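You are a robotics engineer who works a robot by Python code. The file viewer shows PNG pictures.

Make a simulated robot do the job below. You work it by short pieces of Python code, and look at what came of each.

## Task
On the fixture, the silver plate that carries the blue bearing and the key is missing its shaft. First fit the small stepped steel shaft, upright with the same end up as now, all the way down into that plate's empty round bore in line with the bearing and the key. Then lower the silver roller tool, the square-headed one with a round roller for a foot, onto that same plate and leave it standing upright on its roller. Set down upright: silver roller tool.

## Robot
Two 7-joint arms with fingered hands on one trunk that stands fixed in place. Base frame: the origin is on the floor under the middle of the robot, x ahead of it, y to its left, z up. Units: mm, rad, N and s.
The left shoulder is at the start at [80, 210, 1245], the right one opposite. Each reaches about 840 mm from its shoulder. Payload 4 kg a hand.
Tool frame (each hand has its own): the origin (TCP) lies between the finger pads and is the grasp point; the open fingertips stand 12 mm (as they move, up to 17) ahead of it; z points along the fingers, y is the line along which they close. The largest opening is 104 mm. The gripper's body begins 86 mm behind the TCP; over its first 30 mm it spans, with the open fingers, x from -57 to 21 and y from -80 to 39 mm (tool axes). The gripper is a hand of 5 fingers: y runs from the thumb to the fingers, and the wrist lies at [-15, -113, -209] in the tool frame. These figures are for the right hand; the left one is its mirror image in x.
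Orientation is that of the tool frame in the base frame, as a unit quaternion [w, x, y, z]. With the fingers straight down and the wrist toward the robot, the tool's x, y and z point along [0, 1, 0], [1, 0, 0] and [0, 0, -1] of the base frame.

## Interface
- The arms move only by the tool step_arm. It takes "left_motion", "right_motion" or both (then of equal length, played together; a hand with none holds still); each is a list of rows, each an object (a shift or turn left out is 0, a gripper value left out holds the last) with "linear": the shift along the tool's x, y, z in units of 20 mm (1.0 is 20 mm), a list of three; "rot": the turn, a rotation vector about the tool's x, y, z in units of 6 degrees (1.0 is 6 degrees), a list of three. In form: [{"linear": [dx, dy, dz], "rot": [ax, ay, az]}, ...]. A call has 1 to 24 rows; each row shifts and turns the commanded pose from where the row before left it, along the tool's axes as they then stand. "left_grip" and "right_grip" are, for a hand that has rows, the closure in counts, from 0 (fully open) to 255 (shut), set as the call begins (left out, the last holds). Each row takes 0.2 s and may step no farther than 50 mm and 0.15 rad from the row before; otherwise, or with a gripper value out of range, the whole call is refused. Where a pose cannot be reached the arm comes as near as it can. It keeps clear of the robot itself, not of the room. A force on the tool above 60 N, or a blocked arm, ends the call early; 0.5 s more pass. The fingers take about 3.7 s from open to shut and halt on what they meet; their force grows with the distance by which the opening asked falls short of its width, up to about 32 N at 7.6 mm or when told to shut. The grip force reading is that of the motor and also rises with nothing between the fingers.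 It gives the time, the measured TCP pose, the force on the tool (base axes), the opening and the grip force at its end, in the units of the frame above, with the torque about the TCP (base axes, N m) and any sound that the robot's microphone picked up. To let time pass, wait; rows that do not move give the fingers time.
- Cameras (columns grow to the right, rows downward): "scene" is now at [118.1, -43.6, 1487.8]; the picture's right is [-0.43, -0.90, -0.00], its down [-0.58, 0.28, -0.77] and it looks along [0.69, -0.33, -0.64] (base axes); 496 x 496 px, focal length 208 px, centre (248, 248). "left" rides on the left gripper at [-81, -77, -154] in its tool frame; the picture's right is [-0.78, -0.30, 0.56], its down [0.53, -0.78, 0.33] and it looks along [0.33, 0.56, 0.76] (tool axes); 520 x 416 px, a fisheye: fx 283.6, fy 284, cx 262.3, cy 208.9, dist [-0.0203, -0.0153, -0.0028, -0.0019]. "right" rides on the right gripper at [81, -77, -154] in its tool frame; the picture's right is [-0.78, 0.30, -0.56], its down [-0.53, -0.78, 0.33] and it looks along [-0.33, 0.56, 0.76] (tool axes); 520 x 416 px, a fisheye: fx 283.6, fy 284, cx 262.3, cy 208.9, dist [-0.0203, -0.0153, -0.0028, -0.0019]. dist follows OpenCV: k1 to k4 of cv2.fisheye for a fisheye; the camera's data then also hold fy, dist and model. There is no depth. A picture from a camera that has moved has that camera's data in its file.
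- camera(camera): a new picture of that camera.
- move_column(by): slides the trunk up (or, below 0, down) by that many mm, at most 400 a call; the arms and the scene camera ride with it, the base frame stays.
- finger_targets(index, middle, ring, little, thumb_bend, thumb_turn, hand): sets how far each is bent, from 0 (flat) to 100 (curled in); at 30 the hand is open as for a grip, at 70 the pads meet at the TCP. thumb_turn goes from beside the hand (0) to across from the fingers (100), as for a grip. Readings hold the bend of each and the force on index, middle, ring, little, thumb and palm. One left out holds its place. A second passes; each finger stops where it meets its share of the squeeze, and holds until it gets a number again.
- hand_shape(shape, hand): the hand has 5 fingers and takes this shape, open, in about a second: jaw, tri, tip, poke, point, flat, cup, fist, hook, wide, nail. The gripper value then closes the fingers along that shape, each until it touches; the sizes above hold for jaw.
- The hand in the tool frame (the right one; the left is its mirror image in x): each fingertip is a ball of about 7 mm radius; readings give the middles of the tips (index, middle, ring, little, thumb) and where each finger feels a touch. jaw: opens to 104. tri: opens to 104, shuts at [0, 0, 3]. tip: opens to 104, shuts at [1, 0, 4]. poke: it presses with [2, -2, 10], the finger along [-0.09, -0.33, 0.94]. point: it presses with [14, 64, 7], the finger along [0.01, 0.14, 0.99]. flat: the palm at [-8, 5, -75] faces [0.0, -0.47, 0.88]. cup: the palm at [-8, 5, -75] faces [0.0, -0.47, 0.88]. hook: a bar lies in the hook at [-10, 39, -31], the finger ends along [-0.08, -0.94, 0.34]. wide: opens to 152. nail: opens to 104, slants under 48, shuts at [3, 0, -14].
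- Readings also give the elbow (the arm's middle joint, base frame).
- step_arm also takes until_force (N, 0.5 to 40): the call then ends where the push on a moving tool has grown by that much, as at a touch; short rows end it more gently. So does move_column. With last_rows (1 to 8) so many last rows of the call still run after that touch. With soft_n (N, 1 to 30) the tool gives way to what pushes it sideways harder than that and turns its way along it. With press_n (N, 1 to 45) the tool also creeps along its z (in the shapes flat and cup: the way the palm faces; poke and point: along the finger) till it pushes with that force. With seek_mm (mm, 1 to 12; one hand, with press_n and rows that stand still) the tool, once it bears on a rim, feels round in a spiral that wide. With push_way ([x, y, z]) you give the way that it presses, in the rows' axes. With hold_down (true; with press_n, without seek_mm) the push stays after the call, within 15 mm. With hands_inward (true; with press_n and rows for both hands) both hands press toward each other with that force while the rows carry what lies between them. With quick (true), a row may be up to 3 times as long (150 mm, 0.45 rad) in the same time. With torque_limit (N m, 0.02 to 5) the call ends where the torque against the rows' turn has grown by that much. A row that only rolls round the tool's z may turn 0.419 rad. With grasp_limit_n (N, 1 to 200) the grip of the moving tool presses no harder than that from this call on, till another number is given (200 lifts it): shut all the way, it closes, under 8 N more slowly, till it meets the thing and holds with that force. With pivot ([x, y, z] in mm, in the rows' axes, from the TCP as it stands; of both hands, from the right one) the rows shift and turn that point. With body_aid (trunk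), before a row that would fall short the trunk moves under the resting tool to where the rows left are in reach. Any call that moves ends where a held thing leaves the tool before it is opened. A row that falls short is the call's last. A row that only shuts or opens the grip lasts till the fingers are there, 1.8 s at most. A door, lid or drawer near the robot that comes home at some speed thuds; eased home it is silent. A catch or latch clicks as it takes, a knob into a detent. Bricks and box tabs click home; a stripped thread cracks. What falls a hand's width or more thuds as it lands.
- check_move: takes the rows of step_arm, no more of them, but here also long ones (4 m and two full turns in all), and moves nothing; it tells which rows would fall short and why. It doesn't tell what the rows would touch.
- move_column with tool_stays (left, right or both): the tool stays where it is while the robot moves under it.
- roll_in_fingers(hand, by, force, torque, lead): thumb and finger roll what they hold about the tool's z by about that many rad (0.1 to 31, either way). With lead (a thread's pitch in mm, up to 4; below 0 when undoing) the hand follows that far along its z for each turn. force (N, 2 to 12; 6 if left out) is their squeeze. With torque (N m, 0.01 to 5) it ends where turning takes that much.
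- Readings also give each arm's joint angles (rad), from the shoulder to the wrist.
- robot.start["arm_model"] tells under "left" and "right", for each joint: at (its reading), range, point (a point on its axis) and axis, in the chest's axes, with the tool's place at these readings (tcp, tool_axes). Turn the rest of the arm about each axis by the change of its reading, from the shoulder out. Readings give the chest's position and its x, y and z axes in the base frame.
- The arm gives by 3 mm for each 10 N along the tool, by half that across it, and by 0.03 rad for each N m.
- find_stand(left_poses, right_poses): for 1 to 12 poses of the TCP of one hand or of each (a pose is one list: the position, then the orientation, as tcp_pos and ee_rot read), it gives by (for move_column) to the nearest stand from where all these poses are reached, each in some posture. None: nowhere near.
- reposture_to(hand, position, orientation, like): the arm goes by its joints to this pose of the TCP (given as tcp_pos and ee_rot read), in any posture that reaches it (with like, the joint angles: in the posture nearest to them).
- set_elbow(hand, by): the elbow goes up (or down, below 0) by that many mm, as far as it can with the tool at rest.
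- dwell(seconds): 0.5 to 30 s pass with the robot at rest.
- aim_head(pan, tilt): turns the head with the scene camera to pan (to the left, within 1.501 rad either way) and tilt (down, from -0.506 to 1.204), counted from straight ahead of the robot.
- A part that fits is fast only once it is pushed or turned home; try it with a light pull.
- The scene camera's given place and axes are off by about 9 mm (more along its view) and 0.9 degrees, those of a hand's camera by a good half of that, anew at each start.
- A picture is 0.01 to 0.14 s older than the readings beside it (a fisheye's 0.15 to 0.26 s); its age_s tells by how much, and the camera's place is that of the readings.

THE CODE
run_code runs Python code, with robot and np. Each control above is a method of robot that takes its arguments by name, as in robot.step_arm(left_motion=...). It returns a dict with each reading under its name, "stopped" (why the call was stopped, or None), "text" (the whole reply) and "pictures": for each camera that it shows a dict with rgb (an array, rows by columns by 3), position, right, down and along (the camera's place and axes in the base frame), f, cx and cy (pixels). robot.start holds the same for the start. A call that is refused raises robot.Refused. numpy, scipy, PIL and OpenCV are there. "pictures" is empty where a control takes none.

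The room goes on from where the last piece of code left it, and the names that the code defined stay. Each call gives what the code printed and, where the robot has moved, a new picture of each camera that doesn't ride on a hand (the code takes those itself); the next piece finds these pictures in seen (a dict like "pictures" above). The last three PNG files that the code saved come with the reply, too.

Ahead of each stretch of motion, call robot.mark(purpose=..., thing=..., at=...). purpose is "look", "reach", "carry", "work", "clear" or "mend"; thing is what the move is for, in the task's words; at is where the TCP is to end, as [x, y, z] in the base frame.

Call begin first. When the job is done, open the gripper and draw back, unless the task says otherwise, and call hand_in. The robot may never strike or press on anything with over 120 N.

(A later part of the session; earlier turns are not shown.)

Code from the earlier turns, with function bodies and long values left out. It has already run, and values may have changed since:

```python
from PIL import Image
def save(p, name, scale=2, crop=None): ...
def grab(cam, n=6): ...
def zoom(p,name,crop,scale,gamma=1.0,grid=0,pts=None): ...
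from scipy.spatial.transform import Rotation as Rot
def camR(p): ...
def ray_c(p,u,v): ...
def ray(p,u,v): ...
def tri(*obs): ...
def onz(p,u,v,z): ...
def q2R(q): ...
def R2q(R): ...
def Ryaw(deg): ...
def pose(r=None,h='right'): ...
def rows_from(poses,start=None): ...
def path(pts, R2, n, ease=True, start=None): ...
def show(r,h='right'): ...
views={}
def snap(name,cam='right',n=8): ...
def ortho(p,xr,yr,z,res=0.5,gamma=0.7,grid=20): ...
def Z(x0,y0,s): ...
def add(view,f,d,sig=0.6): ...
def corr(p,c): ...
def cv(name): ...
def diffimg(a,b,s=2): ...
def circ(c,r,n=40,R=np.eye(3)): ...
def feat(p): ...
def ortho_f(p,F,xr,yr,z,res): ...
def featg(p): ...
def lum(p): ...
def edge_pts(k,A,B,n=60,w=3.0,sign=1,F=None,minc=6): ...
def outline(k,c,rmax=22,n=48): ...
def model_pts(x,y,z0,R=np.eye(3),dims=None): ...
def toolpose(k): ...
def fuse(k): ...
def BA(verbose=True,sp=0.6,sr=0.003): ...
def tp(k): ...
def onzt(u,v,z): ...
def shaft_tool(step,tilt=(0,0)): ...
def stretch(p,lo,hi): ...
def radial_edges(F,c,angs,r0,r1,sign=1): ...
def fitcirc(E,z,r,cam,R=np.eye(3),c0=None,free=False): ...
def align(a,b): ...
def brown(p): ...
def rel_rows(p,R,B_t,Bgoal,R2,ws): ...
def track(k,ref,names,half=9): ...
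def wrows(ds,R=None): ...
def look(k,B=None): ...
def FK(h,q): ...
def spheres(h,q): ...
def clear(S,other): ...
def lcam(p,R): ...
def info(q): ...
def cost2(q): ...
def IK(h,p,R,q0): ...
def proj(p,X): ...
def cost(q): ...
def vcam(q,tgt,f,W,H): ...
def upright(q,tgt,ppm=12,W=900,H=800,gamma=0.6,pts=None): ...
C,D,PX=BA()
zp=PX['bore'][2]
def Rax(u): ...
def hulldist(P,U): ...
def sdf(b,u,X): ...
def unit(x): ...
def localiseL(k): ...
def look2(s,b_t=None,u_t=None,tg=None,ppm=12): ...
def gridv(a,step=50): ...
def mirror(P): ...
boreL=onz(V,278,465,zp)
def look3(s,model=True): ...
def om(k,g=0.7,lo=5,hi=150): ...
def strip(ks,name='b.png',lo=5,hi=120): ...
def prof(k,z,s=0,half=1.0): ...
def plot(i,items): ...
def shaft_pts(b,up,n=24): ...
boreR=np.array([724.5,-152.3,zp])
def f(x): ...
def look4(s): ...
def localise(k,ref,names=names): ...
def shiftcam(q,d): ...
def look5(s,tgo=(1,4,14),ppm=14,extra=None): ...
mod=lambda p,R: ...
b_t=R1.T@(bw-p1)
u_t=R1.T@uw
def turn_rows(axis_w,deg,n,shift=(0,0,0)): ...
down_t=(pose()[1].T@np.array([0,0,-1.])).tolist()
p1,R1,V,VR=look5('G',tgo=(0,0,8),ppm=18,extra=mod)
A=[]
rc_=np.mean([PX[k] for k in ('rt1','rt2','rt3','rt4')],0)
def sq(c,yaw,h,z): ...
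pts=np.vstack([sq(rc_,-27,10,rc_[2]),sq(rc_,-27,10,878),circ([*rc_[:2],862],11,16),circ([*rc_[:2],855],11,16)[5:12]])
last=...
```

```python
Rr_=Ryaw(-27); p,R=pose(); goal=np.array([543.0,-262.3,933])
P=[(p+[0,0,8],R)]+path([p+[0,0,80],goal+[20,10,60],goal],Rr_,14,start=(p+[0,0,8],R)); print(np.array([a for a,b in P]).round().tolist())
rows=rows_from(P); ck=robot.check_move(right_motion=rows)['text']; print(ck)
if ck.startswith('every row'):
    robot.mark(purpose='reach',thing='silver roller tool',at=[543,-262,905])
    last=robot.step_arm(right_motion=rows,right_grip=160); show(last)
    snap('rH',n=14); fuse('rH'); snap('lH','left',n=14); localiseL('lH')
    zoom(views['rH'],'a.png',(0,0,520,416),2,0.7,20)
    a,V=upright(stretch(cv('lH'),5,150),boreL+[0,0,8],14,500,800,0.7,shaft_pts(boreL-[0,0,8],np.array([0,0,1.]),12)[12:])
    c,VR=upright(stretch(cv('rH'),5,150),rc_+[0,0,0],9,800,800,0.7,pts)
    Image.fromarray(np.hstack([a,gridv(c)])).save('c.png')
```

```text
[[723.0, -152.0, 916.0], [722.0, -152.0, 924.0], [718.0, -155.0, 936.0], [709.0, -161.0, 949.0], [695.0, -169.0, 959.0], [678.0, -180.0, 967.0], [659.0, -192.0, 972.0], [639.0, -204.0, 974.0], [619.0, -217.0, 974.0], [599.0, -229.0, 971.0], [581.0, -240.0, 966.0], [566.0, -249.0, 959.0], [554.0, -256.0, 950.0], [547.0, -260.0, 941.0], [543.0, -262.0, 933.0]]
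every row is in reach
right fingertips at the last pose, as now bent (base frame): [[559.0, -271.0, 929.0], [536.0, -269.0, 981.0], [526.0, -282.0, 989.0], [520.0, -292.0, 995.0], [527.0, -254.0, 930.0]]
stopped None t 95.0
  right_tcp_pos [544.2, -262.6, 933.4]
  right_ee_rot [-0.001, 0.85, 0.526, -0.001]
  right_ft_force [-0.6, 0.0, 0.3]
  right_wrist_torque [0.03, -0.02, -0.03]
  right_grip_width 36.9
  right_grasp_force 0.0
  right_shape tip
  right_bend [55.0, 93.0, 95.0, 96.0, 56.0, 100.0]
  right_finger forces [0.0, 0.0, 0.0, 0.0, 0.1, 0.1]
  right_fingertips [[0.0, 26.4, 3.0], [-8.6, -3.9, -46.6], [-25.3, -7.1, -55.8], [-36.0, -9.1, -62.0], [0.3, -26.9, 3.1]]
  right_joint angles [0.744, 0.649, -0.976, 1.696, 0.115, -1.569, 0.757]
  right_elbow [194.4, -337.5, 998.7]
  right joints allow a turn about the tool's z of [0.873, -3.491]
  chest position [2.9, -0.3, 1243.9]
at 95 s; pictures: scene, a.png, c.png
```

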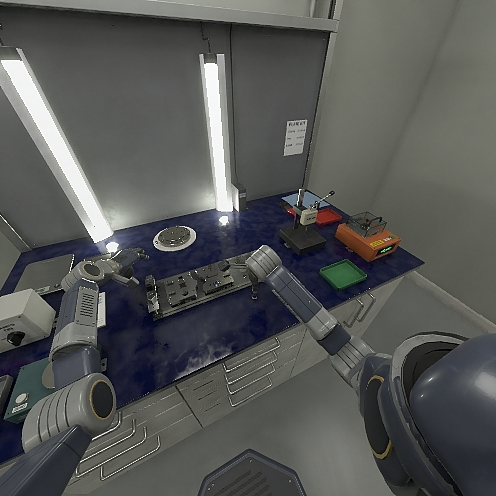

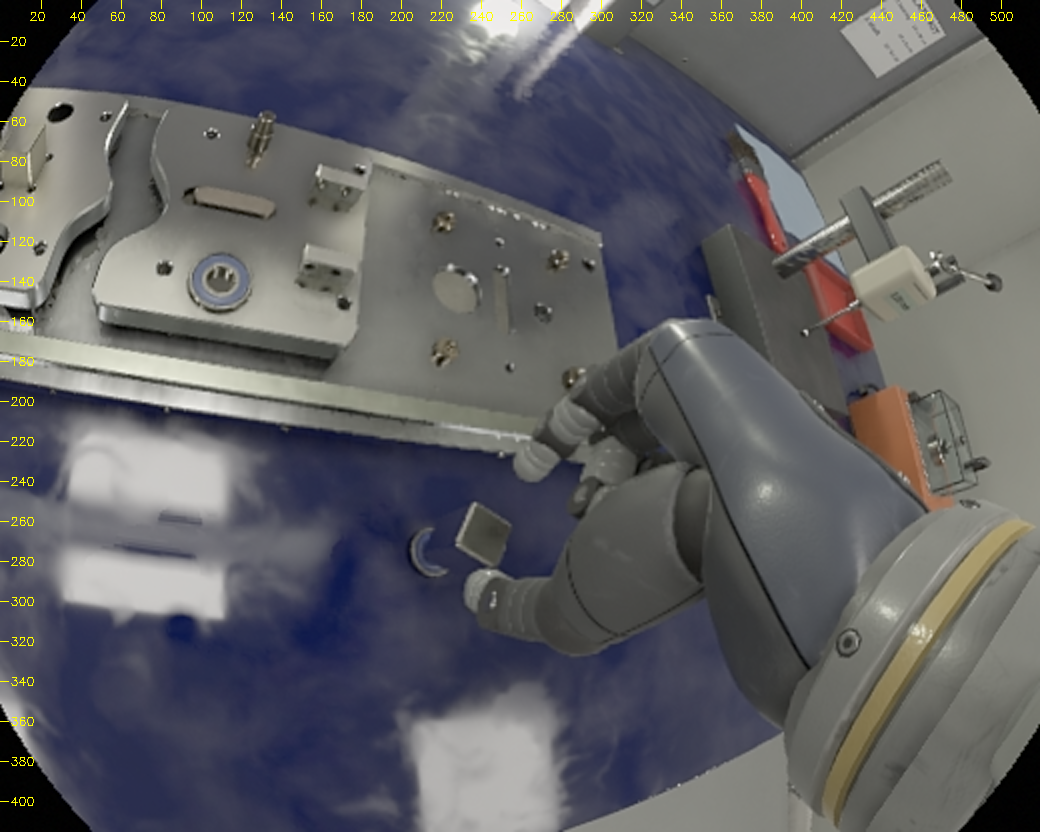

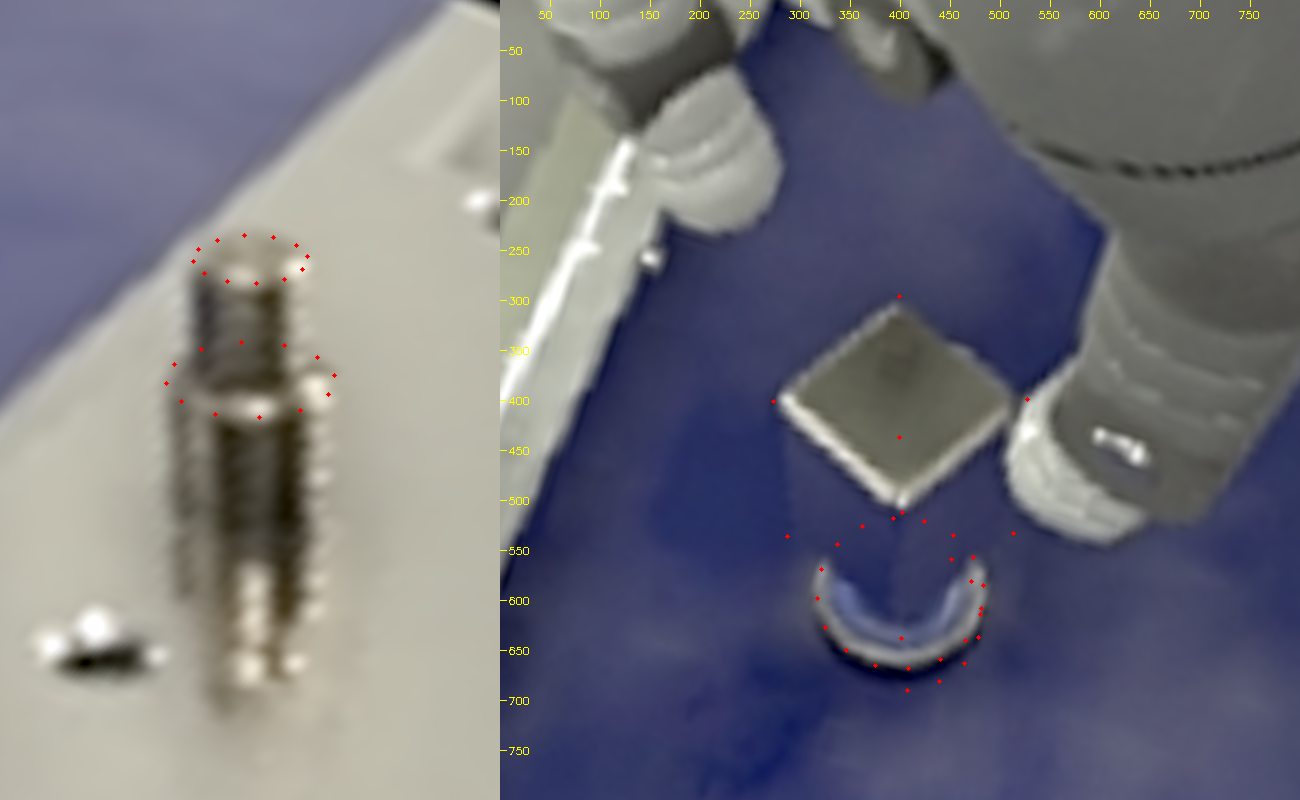

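```python
pH,RH=tp('rH'); ct=RH.T@(onz(VR,398,404,rc_[2])-pH); print(ct)
d=ct-np.array([0.6,0,-5.5])
last=robot.step_arm(right_motion=[{'linear':(d*np.array([a,a,b])/20).tolist()} for a,b in ((0.4,0.17),(0.4,0.28),(0.2,0.28),(0,0.19),(0,0.08))],until_force=4); show(last)
snap('rI',n=10); fuse('rI'); pI,RI=tp('rI')
c,VR=upright(stretch(cv('rI'),5,150),rc_,9,650,700,0.7,sq(pI+RI@np.array([0.6,0,-5.5]),-27,9.5,pI[2]+5.5))
Image.fromarray(gridv(c)).save('c.png')
```

```text
[-0.34 -0.97 23.21]
stopped None t 96.6
  right_tcp_pos [542.2, -263.7, 905.0]
  right_ee_rot [-0.001, 0.85, 0.526, -0.001]
  right_ft_force [0.3, 0.2, -0.7]
  right_wrist_torque [-0.03, 0.01, -0.04]
  right_grip_width 36.9
  right_grasp_force 0.1
  right_shape tip
  right_bend [55.0, 93.0, 95.0, 96.0, 56.0, 100.0]
  right_finger forces [0.0, 0.0, 0.0, 0.1, 0.0, 0.0]
  right_fingertips [[0.0, 26.4, 3.0], [-8.6, -3.9, -46.6], [-25.3, -7.1, -55.8], [-36.0, -9.1, -62.0], [0.3, -26.9, 3.1]]
  right_joint angles [0.77, 0.583, -1.0, 1.662, 0.068, -1.487, 0.749]
  right_elbow [181.1, -331.3, 987.3]
  right joints allow a turn about the tool's z of [1.047, -3.491]
  chest position [2.9, -0.2, 1243.9]
at 97 s; pictures: scene, c.png
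```

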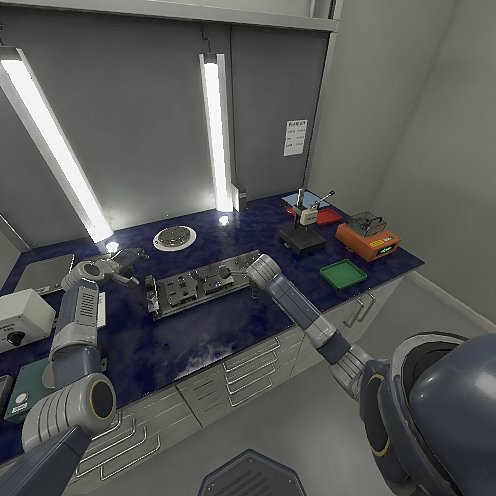

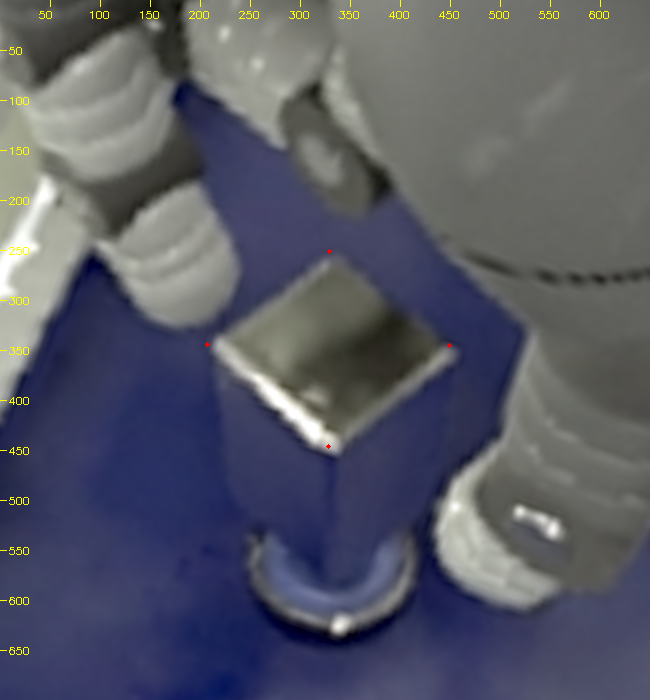

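```python
last=robot.step_arm(right_motion=[{}],right_grip=255,grasp_limit_n=11); show(last)
snap('rJ',n=10); fuse('rJ'); pJ,RJ=tp('rJ')
def rollpts(p,R,top=(0.6,-0.6,-5.5)):
    t=np.array(top); S=np.array([t+[a*9.5,b*9.5,0] for a,b in ((1,1),(1,-1),(-1,-1),(-1,1))])
    return np.vstack([S,circ(t+[0,0,48],11.5,16)])@R.T+p
a,_=upright(stretch(cv('rI'),5,150),pI-[0,0,0],9,600,700,0.7,rollpts(pI,RI)); c,VR=upright(stretch(cv('rJ'),5,150),pJ,9,600,700,0.7,rollpts(pJ,RJ))
Image.fromarray(np.hstack([a,gridv(c)])).save('c.png')
```

```text
stopped None t 98.3
  right_tcp_pos [542.1, -263.8, 905.1]
  right_ee_rot [-0.001, 0.85, 0.526, -0.001]
  right_ft_force [0.5, 0.7, 1.2]
  right_mean force [-0.17, -0.05, 0.19]
  right_wrist_torque [-0.03, 0.01, -0.02]
  right_grip_width 11.2
  right_grasp_force 11.1
  right_shape tip
  right_bend [65.0, 97.0, 99.0, 100.0, 65.0, 100.0]
  right_finger forces [11.4, 0.0, 0.0, 0.1, 11.5, 0.1]
  right_fingertips [[0.9, 12.5, 4.2], [-8.8, -3.0, -52.3], [-23.6, -6.8, -60.9], [-36.1, -8.3, -66.9], [0.1, -16.0, 3.6]]
  right_touch [[1.2, 9.5, 3.4], None, None, None, [0.2, -10.8, 2.9]]
  right_joint angles [0.77, 0.583, -1.0, 1.662, 0.068, -1.487, 0.749]
  right_elbow [179.7, -331.1, 987.7]
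  right joints allow a turn about the tool's z of [1.047, -3.491]
  chest position [2.9, 0.1, 1244.8]
at 98 s; pictures: scene, c.png
```

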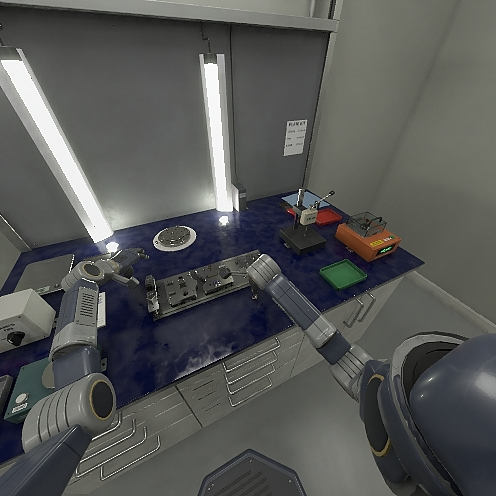

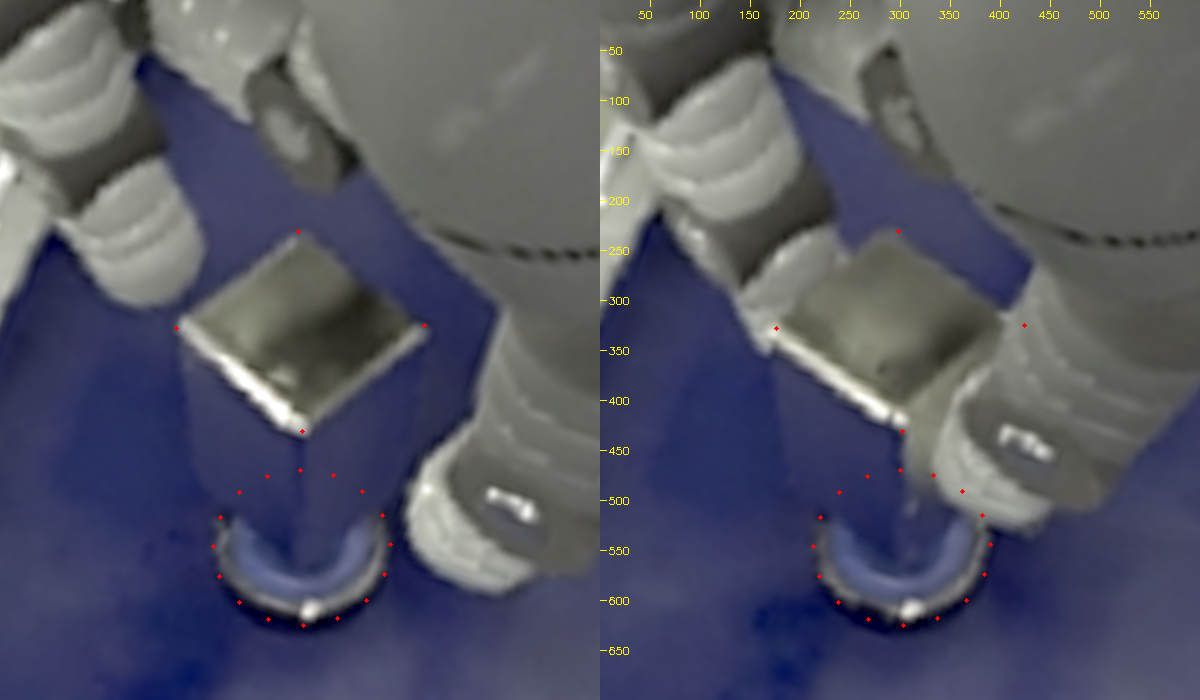

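```python
spot=np.array([680,-190.,zp]); foot_t=np.array([0.6,-0.5,48.5])
p,R=pJ,RJ; goal=spot+[0,0,24]-R@foot_t
P=path([p+[0,0,125],goal+[-8,-4,85],goal],R,15,start=(p,R)); print(np.array([a+R@foot_t for a,b in P]).round().tolist())
rows=rows_from(P,start=(p,R)); ck=robot.check_move(right_motion=rows)['text']; print(ck)
if ck.startswith('every row'):
    robot.mark(purpose='carry',thing='silver roller tool',at=(spot-R@foot_t).round(1).tolist())
    last=robot.step_arm(right_motion=rows); show(last)
    snap('rK',n=14); fuse('rK'); localise('rK','r9'); pK,RK=tp('rK'); print('foot',pK+RK@foot_t-spot)
    zoom(views['rK'],'a.png',(0,0,520,416),2,0.7,20)
    c,VR=upright(stretch(cv('rK'),5,150),pK+[0,0,-25],9,800,900,0.7,np.vstack([rollpts(pK,RK),circ(spot,12,30)]))
    Image.fromarray(gridv(c)).save('c.png')
```

```text
[[543.0, -262.0, 864.0], [543.0, -262.0, 876.0], [546.0, -260.0, 890.0], [551.0, -258.0, 907.0], [559.0, -253.0, 924.0], [571.0, -247.0, 940.0], [586.0, -239.0, 954.0], [604.0, -230.0, 963.0], [623.0, -220.0, 967.0], [641.0, -210.0, 965.0], [657.0, -202.0, 958.0], [669.0, -196.0, 947.0], [676.0, -192.0, 934.0], [679.0, -191.0, 923.0], [680.0, -190.0, 915.0]]
every row is in reach
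right fingertips at the last pose, as now bent (base frame): [[692.0, -197.0, 959.0], [673.0, -199.0, 1016.0], [663.0, -210.0, 1024.0], [657.0, -221.0, 1030.0], [666.0, -185.0, 960.0]]
stopped None t 101.8
  right_tcp_pos [680.5, -189.5, 962.0]
  right_ee_rot [0.0, 0.852, 0.523, 0.0]
  right_ft_force [0.2, 0.0, -1.1]
  right_wrist_torque [-0.03, 0.01, 0.01]
  right_grip_width 10.6
  right_grasp_force 11.3
  right_shape tip
  right_bend [64.0, 100.0, 100.0, 100.0, 65.0, 100.0]
  right_finger forces [11.2, 0.1, 0.0, 0.0, 11.3, 0.1]
  right_fingertips [[0.9, 12.5, 4.2], [-8.3, -1.7, -59.4], [-24.8, -4.7, -65.5], [-38.0, -6.1, -72.0], [0.1, -16.0, 3.6]]
  right_touch [[1.3, 9.1, 3.7], None, None, None, [-0.2, -11.4, 3.0]]
  right_joint angles [0.274, 1.038, -0.834, 1.07, 0.209, -1.435, 0.901]
  right_elbow [318.1, -292.1, 1079.3]
  right joints allow a turn about the tool's z of [1.047, -1.745]
  chest position [5.7, -1.0, 1243.8]
localise ['hs', 'hs2', 'lh1', 'lh2', 'fh3'] [ 1.05 -0.06  1.03] [-0.01 -0.04 -0.  ] 0.61
foot [ 0.13 -0.51 22.63]
at 102 s; pictures: scene, a.png, c.png
```

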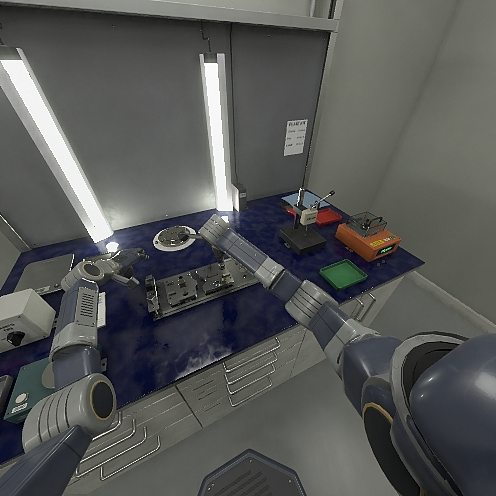

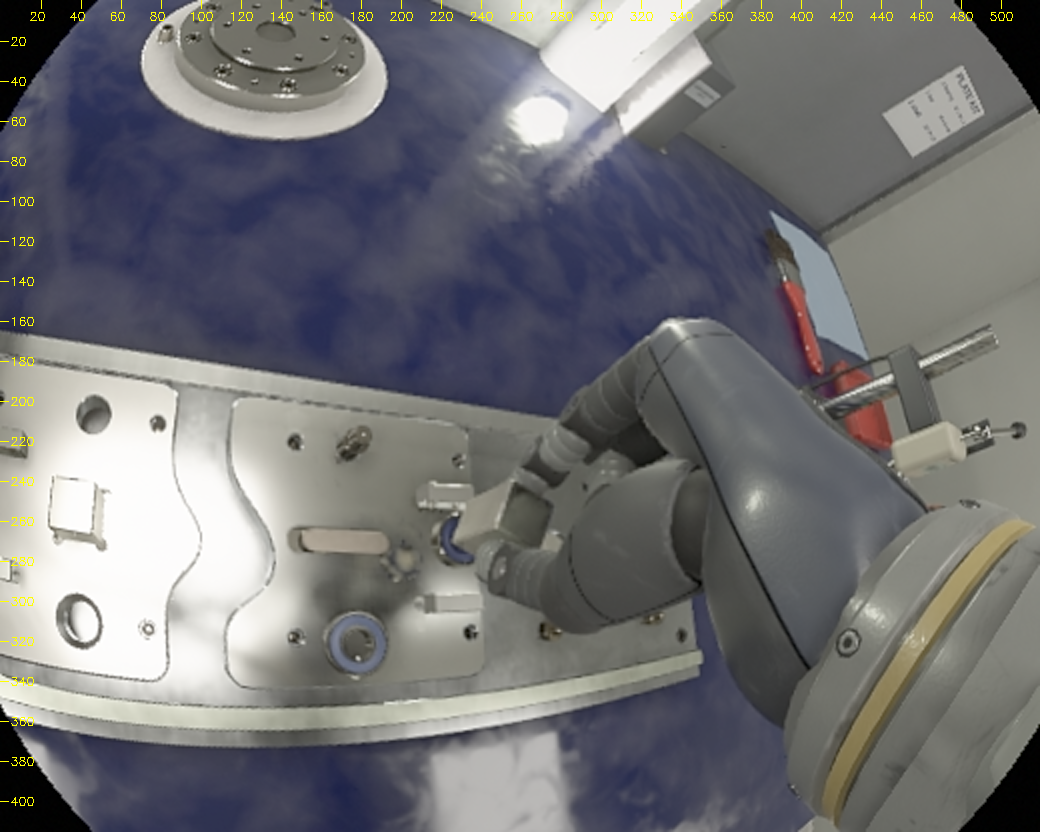

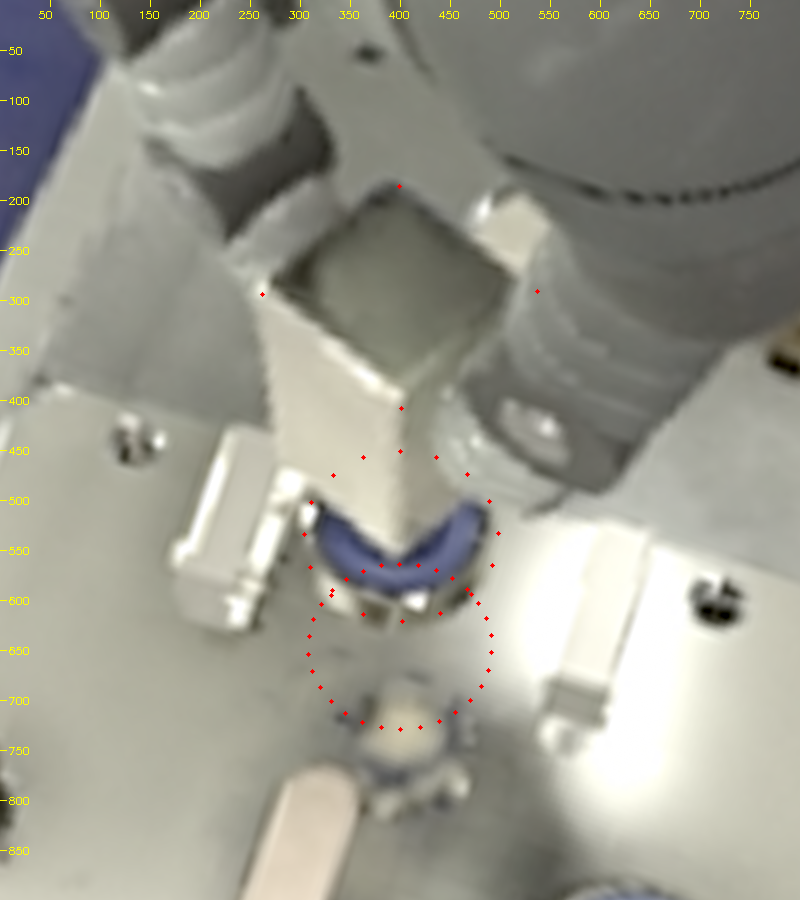

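```python
last=robot.step_arm(right_motion=wrows([[-0.4,0,-3.5],[-0.5,0,-5],[-0.3,0,-5],[0,0,-4],[0,0,-2.5]]+[[0,0,-1.2]]*7),until_force=2.5); show(last)
snap('rL',n=12); fuse('rL'); localise('rL','r9'); pL_,RL_=tp('rL'); print('foot',pL_+RL_@foot_t-spot)
snap('lL','left',n=10); localiseL('lL')
c,VR=upright(stretch(cv('rL'),5,150),pL_+[0,0,-25],9,800,900,0.7,np.vstack([rollpts(pL_,RL_),circ(spot,12,30)]))
Image.fromarray(gridv(c)).save('c.png')
```

```text
stopped stopped in row 12 (right hand): the force on the tool changed by as much as was asked; the commanded pose now lies on the row's line, as far along as the tool got t 104.9
  right_tcp_pos [679.8, -191.6, 937.3]
  right_ee_rot [0.0, 0.852, 0.523, 0.0]
  right_ft_force [-1.3, -0.8, 0.1]
  right_wrist_torque [-0.02, -0.02, 0.0]
  right_grip_width 10.6
  right_grasp_force 11.2
  right_shape tip
  right_bend [64.0, 100.0, 100.0, 100.0, 65.0, 100.0]
  right_finger forces [11.2, 0.0, 0.0, 0.0, 11.2, 0.0]
  right_fingertips [[0.9, 12.5, 4.2], [-8.3, -1.7, -59.4], [-26.5, -3.8, -65.3], [-38.0, -6.1, -72.0], [1.4, -15.6, 2.8]]
  right_touch [[1.5, 8.6, 4.4], None, None, None, [1.1, -11.2, 3.0]]
  right_joint angles [0.283, 1.005, -0.866, 1.045, 0.202, -1.379, 0.923]
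  right_elbow [311.4, -294.4, 1072.1]
  right joints allow a turn about the tool's z of [1.047, -1.745]
  chest position [5.4, -0.9, 1244.0]
localise ['hs', 'hs2', 'hr1', 'hr2', 'lh1', 'lh2'] [0.66 0.39 0.95] [ 0.08 -0.07  0.  ] 0.79
foot [-0.33 -1.54 -3.29]
at 105 s; pictures: scene, c.png
```

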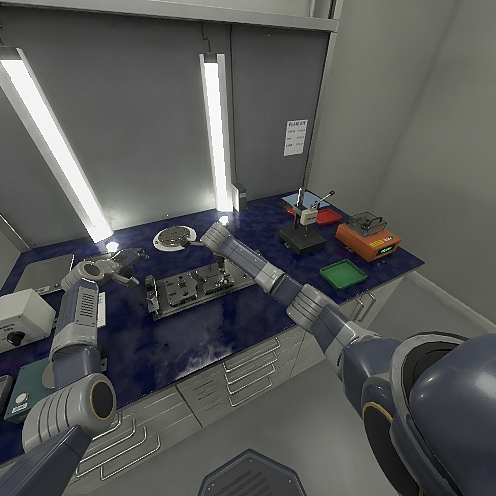

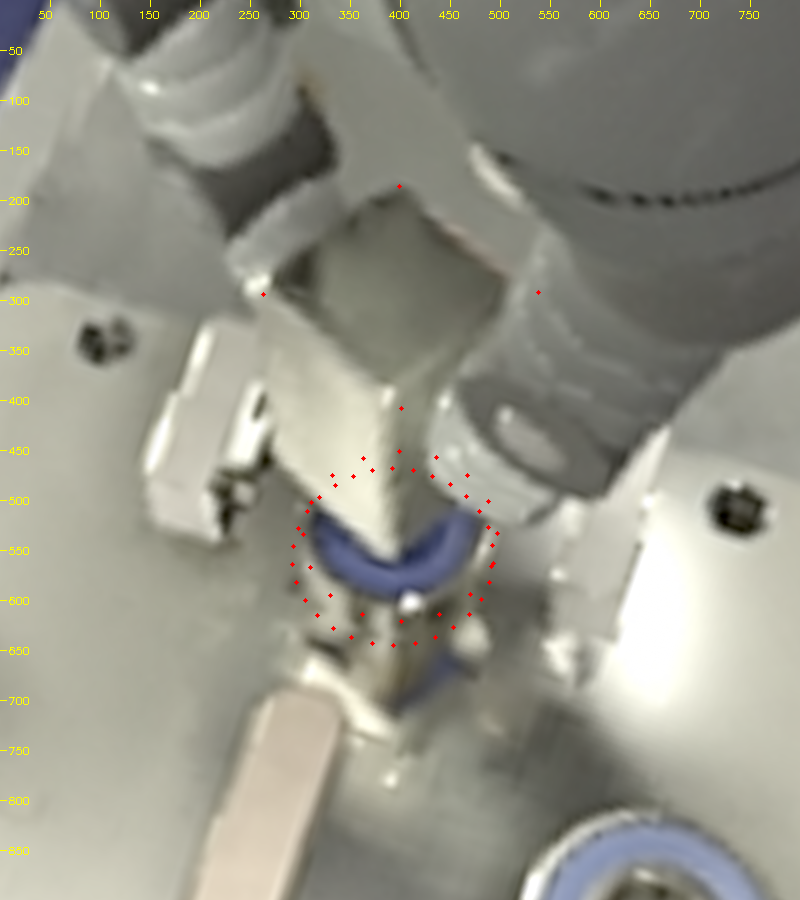

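```python
robot.mark(purpose='clear',thing='silver roller tool',at=[560,-290,1040])
last=robot.step_arm(right_motion=[{}],right_grip=165); show(last)
snap('rM',n=12); fuse('rM'); localise('rM','r9'); pM,RM=tp('rM')
c,VR=upright(stretch(cv('rM'),5,150),pM+[0,0,-25],9,800,900,0.7,np.vstack([rollpts(pM,RM)]))
Image.fromarray(gridv(c)).save('c.png')
```

```text
stopped None t 106.4
  right_tcp_pos [679.9, -191.6, 937.0]
  right_ee_rot [0.0, 0.852, 0.523, 0.0]
  right_ft_force [0.3, -0.8, 0.9]
  right_mean force [0.06, -0.03, 0.23]
  right_wrist_torque [0.02, 0.02, -0.01]
  right_grip_width 38.7
  right_grasp_force 0.2
  right_shape tip
  right_bend [55.0, 93.0, 96.0, 98.0, 54.0, 100.0]
  right_finger forces [0.1, 0.1, 0.0, 0.0, 0.0, 0.1]
  right_fingertips [[-0.1, 26.2, 4.6], [-9.4, -3.4, -48.0], [-25.8, -6.8, -56.3], [-36.9, -7.6, -64.4], [-0.5, -27.3, 3.0]]
  right_joint angles [0.283, 1.005, -0.866, 1.045, 0.202, -1.377, 0.925]
  right_elbow [312.3, -293.2, 1073.0]
  right joints allow a turn about the tool's z of [1.047, -1.745]
  chest position [5.6, -1.0, 1244.0]
localise ['hs', 'hs2', 'hr1', 'lh1', 'lh2'] [0.52 0.21 0.02] [ 0.    0.07 -0.02] 0.7
at 106 s; pictures: scene, c.png
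```

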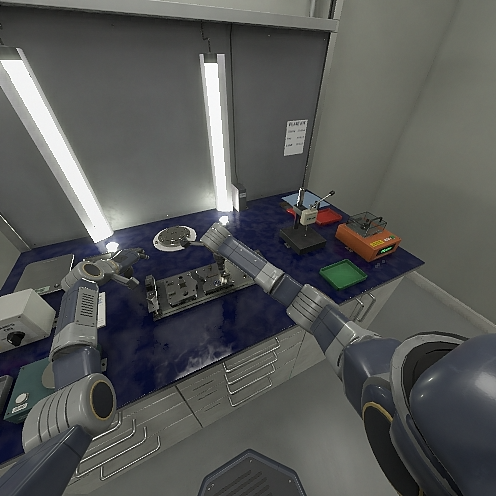

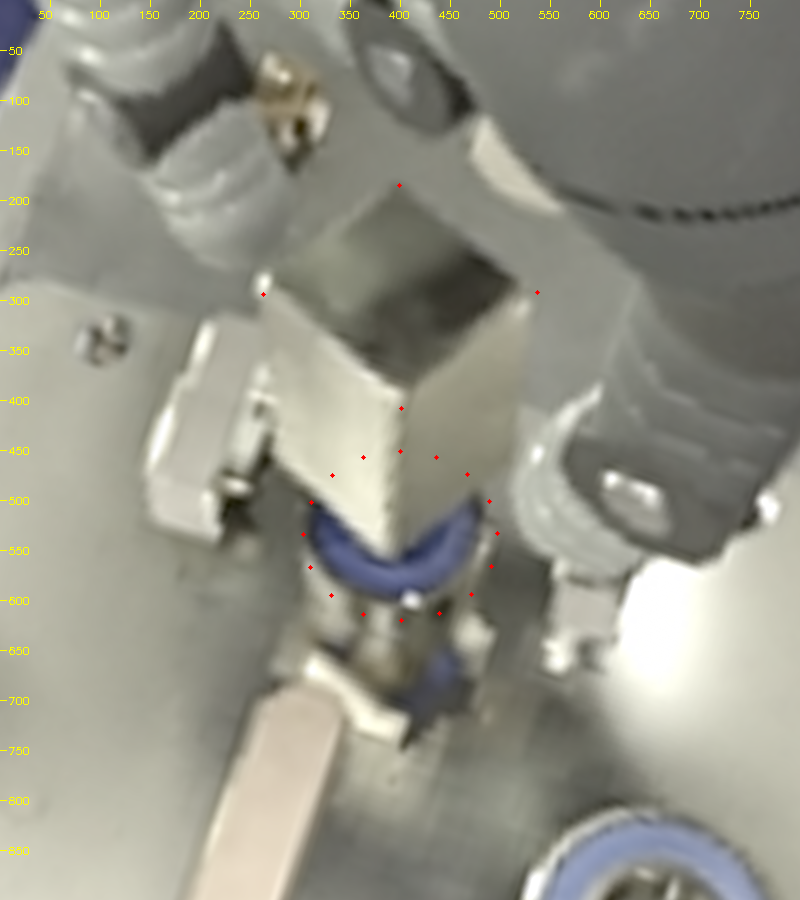

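```python
import inspect
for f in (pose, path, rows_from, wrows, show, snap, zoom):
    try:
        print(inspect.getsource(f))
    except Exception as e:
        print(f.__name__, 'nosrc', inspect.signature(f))
print(pose('right')); print(pose('left'))
print(last['text'][:3000])
```

```text
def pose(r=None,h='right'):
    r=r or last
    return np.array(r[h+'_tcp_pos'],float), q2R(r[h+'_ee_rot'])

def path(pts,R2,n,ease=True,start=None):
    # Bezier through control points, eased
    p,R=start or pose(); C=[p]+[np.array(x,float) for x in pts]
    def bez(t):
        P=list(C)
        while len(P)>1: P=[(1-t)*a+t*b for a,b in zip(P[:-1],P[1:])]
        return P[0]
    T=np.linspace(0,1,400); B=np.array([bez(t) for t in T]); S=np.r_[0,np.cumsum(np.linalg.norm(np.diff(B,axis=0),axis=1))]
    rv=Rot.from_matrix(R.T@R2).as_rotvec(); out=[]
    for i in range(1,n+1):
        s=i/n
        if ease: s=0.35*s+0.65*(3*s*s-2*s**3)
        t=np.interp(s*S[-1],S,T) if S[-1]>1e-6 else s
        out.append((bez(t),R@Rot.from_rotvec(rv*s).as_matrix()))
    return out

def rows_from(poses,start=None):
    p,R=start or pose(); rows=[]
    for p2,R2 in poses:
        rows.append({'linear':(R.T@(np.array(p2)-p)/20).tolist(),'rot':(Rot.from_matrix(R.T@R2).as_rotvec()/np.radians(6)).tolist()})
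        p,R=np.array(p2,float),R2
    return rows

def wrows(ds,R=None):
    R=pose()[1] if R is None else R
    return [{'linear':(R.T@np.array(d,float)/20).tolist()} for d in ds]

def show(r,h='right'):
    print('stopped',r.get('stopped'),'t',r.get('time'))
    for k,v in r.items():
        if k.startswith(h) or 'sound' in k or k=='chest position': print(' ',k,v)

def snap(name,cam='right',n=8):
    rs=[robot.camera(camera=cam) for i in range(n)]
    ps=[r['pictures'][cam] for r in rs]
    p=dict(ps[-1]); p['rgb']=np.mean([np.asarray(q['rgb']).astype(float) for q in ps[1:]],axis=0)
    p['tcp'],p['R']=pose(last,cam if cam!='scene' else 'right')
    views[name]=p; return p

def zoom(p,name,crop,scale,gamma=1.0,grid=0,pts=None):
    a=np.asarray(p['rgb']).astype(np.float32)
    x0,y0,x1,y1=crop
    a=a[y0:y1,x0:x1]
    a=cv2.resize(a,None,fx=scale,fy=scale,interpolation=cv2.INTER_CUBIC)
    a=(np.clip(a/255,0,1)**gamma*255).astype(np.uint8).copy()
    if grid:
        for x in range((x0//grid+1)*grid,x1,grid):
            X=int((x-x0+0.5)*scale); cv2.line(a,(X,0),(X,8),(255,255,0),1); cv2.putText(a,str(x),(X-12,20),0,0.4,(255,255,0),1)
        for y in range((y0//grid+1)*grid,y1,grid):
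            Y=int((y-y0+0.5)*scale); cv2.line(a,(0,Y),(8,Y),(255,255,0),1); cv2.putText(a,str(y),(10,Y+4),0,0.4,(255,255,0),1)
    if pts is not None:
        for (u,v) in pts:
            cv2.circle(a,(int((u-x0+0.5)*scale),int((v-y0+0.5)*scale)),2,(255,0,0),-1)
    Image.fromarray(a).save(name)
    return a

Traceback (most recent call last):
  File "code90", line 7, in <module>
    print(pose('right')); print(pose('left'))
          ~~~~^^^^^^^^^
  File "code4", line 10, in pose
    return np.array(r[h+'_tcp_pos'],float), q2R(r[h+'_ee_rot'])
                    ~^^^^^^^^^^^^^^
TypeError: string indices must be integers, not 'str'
at 106 s; pictures: none, as the robot has not moved
```

```python
pr,Rr=pose(h='right'); pl,Rl=pose(h='left')
print(pr,Rr.round(3)); print(pl,Rl.round(3))
print(last['text'][:3500])
```

```text
[ 679.9 -191.6  937. ] [[ 0.45  0.89  0.  ]
 [ 0.89 -0.45  0.  ]
 [ 0.    0.   -1.  ]]
[781.3  99.6 938.5] [[ 0.56  0.73  0.39]
 [ 0.81 -0.59 -0.04]
 [ 0.2   0.34 -0.92]]
time: 106.4
left_tcp_pos: [781.3, 99.6, 938.5]
left_ee_rot: [0.109, 0.876, 0.439, 0.169]
left_ft_force: [0.2, 0.2, -0.5]
left_mean force: [0.05, 0.01, -0.16]
left_wrist_torque: [-0.01, -0.01, -0.01]
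left_grip_width: 103.8
left_grasp_force: 0.1
left_shape: jaw
left_bend: [30.0, 30.0, 30.0, 30.0, 30.0, 97.0]
left_finger forces: [0.0, 0.0, 0.0, 0.0, 0.1, 0.0]
left_fingertips: [[-6.0, 58.2, 3.3], [11.1, 58.3, 3.6], [28.3, 60.6, 0.3], [43.3, 56.8, -19.7], [-0.4, -58.4, 2.2]]
left_joint angles: [-0.106, 1.005, 0.208, 0.609, 0.449, -0.749, -0.998]
left_elbow: [321.9, 178.8, 1066.9]
right_tcp_pos: [679.9, -191.6, 937.0]
right_ee_rot: [0.0, 0.852, 0.523, 0.0]
right_ft_force: [0.3, -0.8, 0.9]
right_mean force: [0.06, -0.03, 0.23]
right_wrist_torque: [0.02, 0.02, -0.01]
right_grip_width: 38.7
right_grasp_force: 0.2
right_shape: tip
right_bend: [55.0, 93.0, 96.0, 98.0, 54.0, 100.0]
right_finger forces: [0.1, 0.1, 0.0, 0.0, 0.0, 0.1]
right_fingertips: [[-0.1, 26.2, 4.6], [-9.4, -3.4, -48.0], [-25.8, -6.8, -56.3], [-36.9, -7.6, -64.4], [-0.5, -27.3, 3.0]]
right_joint angles: [0.283, 1.005, -0.866, 1.045, 0.202, -1.377, 0.925]
right_elbow: [312.3, -293.2, 1073.0]
right joints allow a turn about the tool's z of: [1.047, -1.745]
trunk travel left (down, up): [-619.0, 221.0]
chest position: [5.6, -1.0, 1244.0]
chest axes: [[1.0, 0.0, -0.0037], [0.0, 1.0, 0.0003], [0.0037, -0.0003, 1.0]]
head pan, tilt: [-0.449, 0.696]
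at 106 s; pictures: none, as the robot has not moved
```

```python
s=snap('pre_ret','scene',4)
zoom(s,'a.png',(0,0,496,496),2,0.9,50)
N=14
# right: 4 rows straight up (to 985), then a curve back
up=[(pr+np.array([0,0,d]),Rr) for d in (5,14,27,42)]
rest=[]
P0=up[-1][0]; C=[P0,P0+np.array([0,0,55]),np.array([630,-232,1040.]),np.array([560,-290,1040.])]
def bez(C,t):
    P=list(C)
    while len(P)>1: P=[(1-t)*a+t*b for a,b in zip(P[:-1],P[1:])]
    return P[0]
T=np.linspace(0,1,400); B=np.array([bez(C,t) for t in T]); S=np.r_[0,np.cumsum(np.linalg.norm(np.diff(B,axis=0),axis=1))]
w=np.array([18,21,24,25,25,24,21,17,12,6.]); ss=np.cumsum(w)/w.sum()
rest=[(bez(C,np.interp(x*S[-1],S,T)),Rr) for x in ss]
PR=up+rest
rowsR=rows_from(PR,start=(pr,Rr))
PL=path([pl+np.array([0,0,80]),np.array([730,130,1070.]),np.array([600,200,1070.])],Rl,N,start=(pl,Rl))
rowsL=rows_from(PL,start=(pl,Rl))
for a,b in zip(PR,PL): print(a[0].round(0),b[0].round(0))
c=robot.check_move(left_motion=rowsL,right_motion=rowsR); print(c['text'][:1500])
tips=np.array(last['left_fingertips']); print((pl+tips@Rl.T).round(0))
```

```text
[ 680. -192.  942.] [781. 100. 948.]
[ 680. -192.  951.] [780. 101. 962.]
[ 680. -192.  964.] [776. 103. 980.]
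[ 680. -192.  979.] [768. 107. 999.]
[ 678. -193.  996.] [ 756.  114. 1018.]
[ 670. -200. 1013.] [ 739.  124. 1035.]
[ 655. -212. 1026.] [ 719.  135. 1047.]
[ 637. -226. 1033.] [ 698.  147. 1056.]
[ 619. -241. 1037.] [ 676.  159. 1062.]
[ 601. -256. 1039.] [ 656.  170. 1066.]
[ 586. -269. 1040.] [ 637.  180. 1068.]
[ 573. -279. 1040.] [ 621.  189. 1070.]
[ 564. -286. 1040.] [ 608.  195. 1070.]
[ 560. -290. 1040.] [ 600.  200. 1070.]
every row is in reach
left fingertips at the last pose, as now bent (base frame): [[639.0, 160.0, 1084.0], [649.0, 174.0, 1087.0], [658.0, 187.0, 1095.0], [657.0, 201.0, 1114.0], [556.0, 234.0, 1047.0]]
right fingertips at the last pose, as now bent (base frame): [[583.0, -302.0, 1037.0], [552.0, -297.0, 1089.0], [543.0, -310.0, 1098.0], [536.0, -319.0, 1105.0], [535.0, -279.0, 1038.0]]
[[822.  60. 954.]
 [832.  74. 957.]
 [842.  87. 964.]
 [839. 102. 985.]
 [739. 134. 917.]]
at 106 s; pictures: scene, a.png
```

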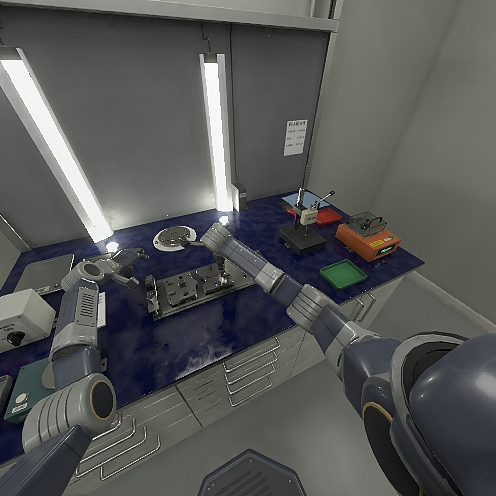

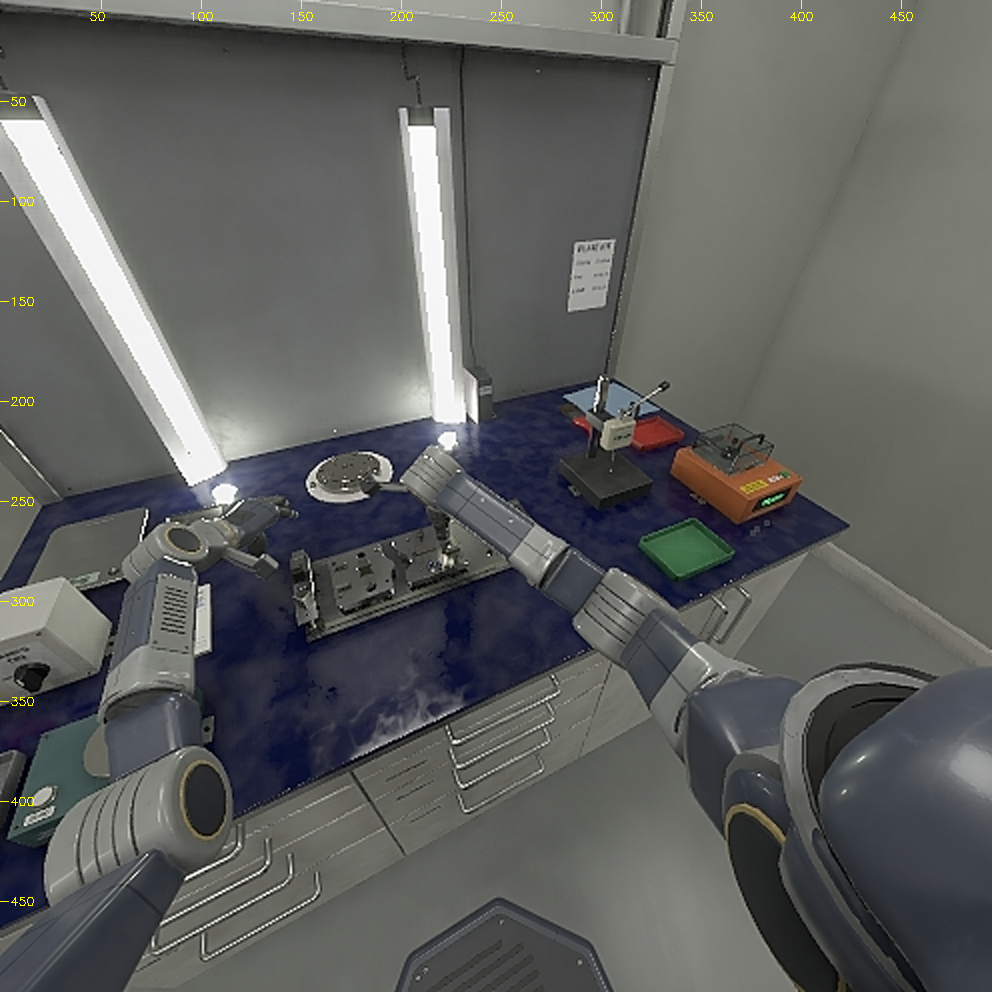

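```python
robot.mark(purpose='clear',thing='silver roller tool',at=[560,-290,1040])
last=robot.step_arm(right_motion=rowsR,right_grip=0); show(last)
L=snap('finL','left',8); Rv=snap('finR','right',8)
zoom(L,'a.png',(0,0,520,416),2,0.8,50)
zoom(Rv,'b.png',(0,0,520,416),2,0.8,50)
```

```text
stopped None t 109.8
  right_tcp_pos [559.4, -290.1, 1041.1]
  right_ee_rot [0.0, 0.852, 0.523, 0.0]
  right_ft_force [0.7, -0.1, 1.2]
  right_wrist_torque [0.02, 0.0, -0.03]
  right_grip_width 98.8
  right_grasp_force 0.1
  right_shape tip
  right_bend [30.0, 93.0, 95.0, 96.0, 34.0, 97.0]
  right_finger forces [0.1, 0.1, 0.1, 0.1, 0.0, 0.1]
  right_fingertips [[0.3, 59.1, 2.3], [-8.8, -3.6, -47.7], [-24.9, -7.2, -56.5], [-37.1, -7.2, -63.0], [-0.3, -59.8, 2.5]]
  right_joint angles [0.681, 0.937, -0.808, 1.679, 0.309, -1.785, 0.709]
  right_elbow [254.7, -369.3, 1053.6]
  right joints allow a turn about the tool's z of [0.524, -2.618]
  chest position [5.2, -1.4, 1244.0]
at 110 s; pictures: scene, a.png, b.png
```

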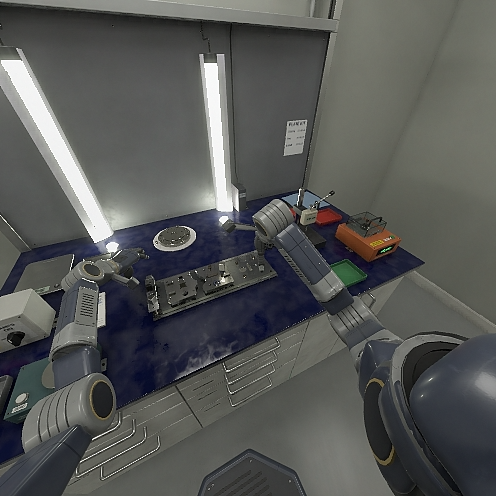

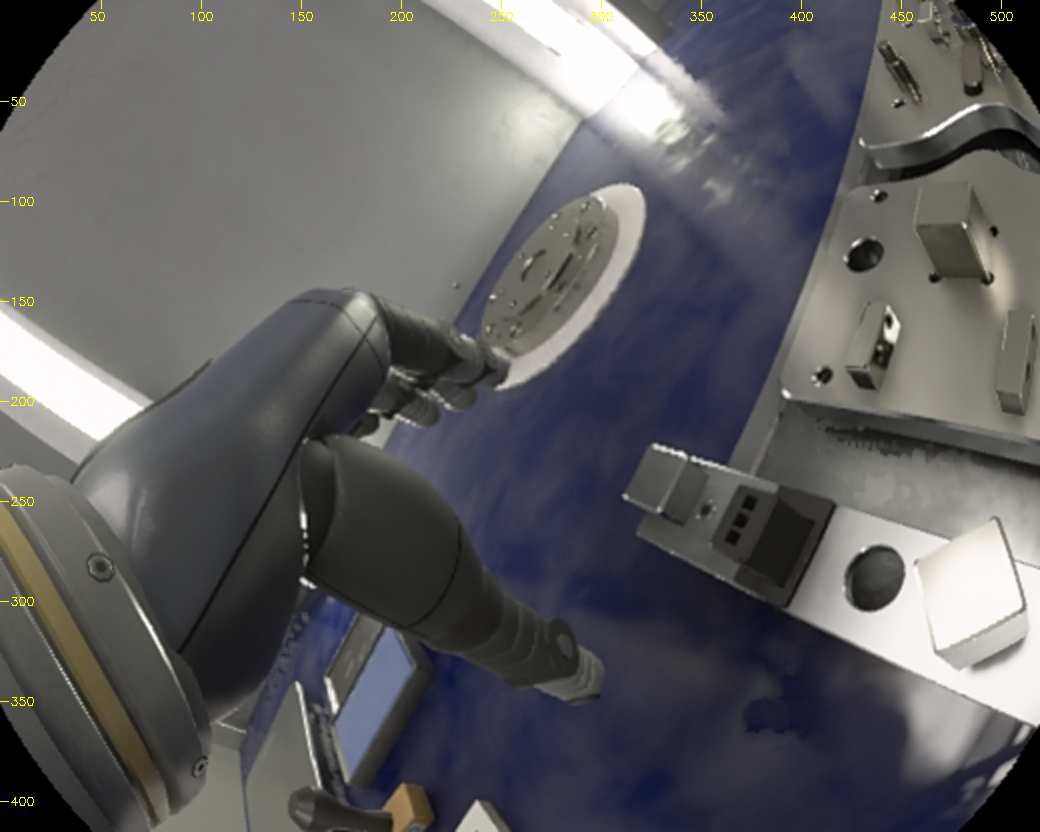

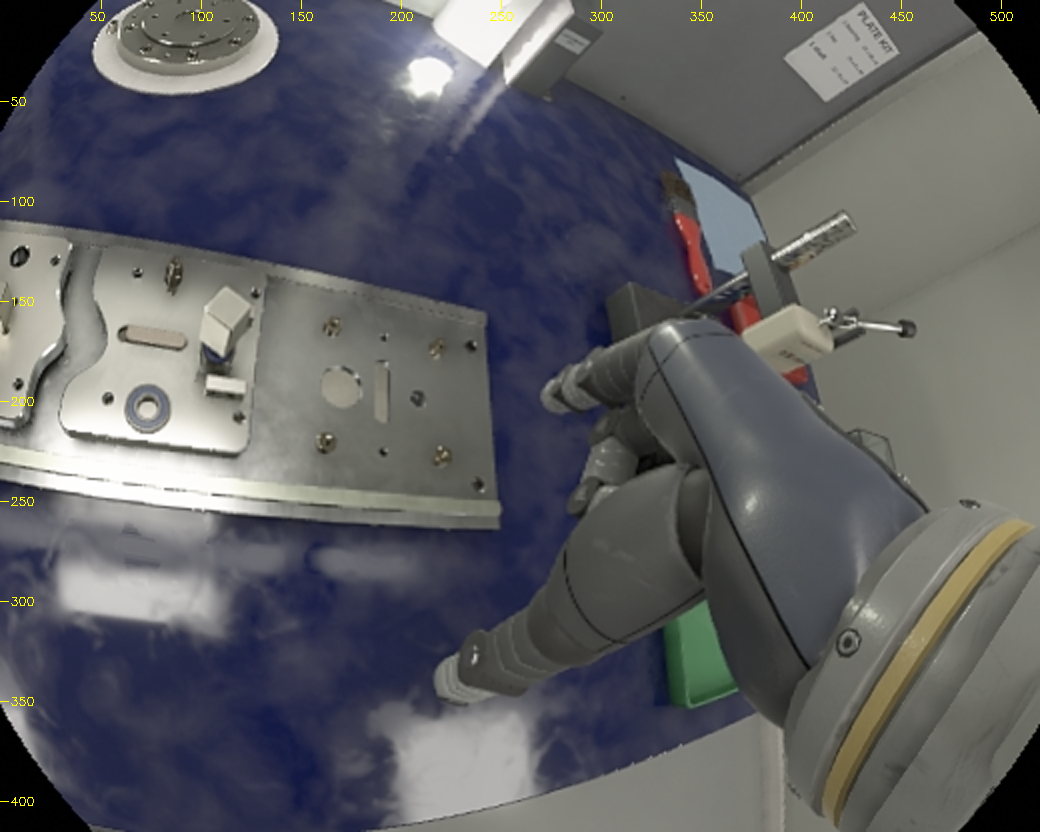

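```python
zoom(Rv,'a.png',(20,105,150,235),7,0.9,20)
zoom(L,'b.png',(410,0,520,90),8,0.8,20)
S_=snap('finS','scene',8)
zoom(S_,'c.png',(175,240,255,310),11,0.8,20)
```

```text
at 110 s; pictures: a.png, b.png, c.png
```

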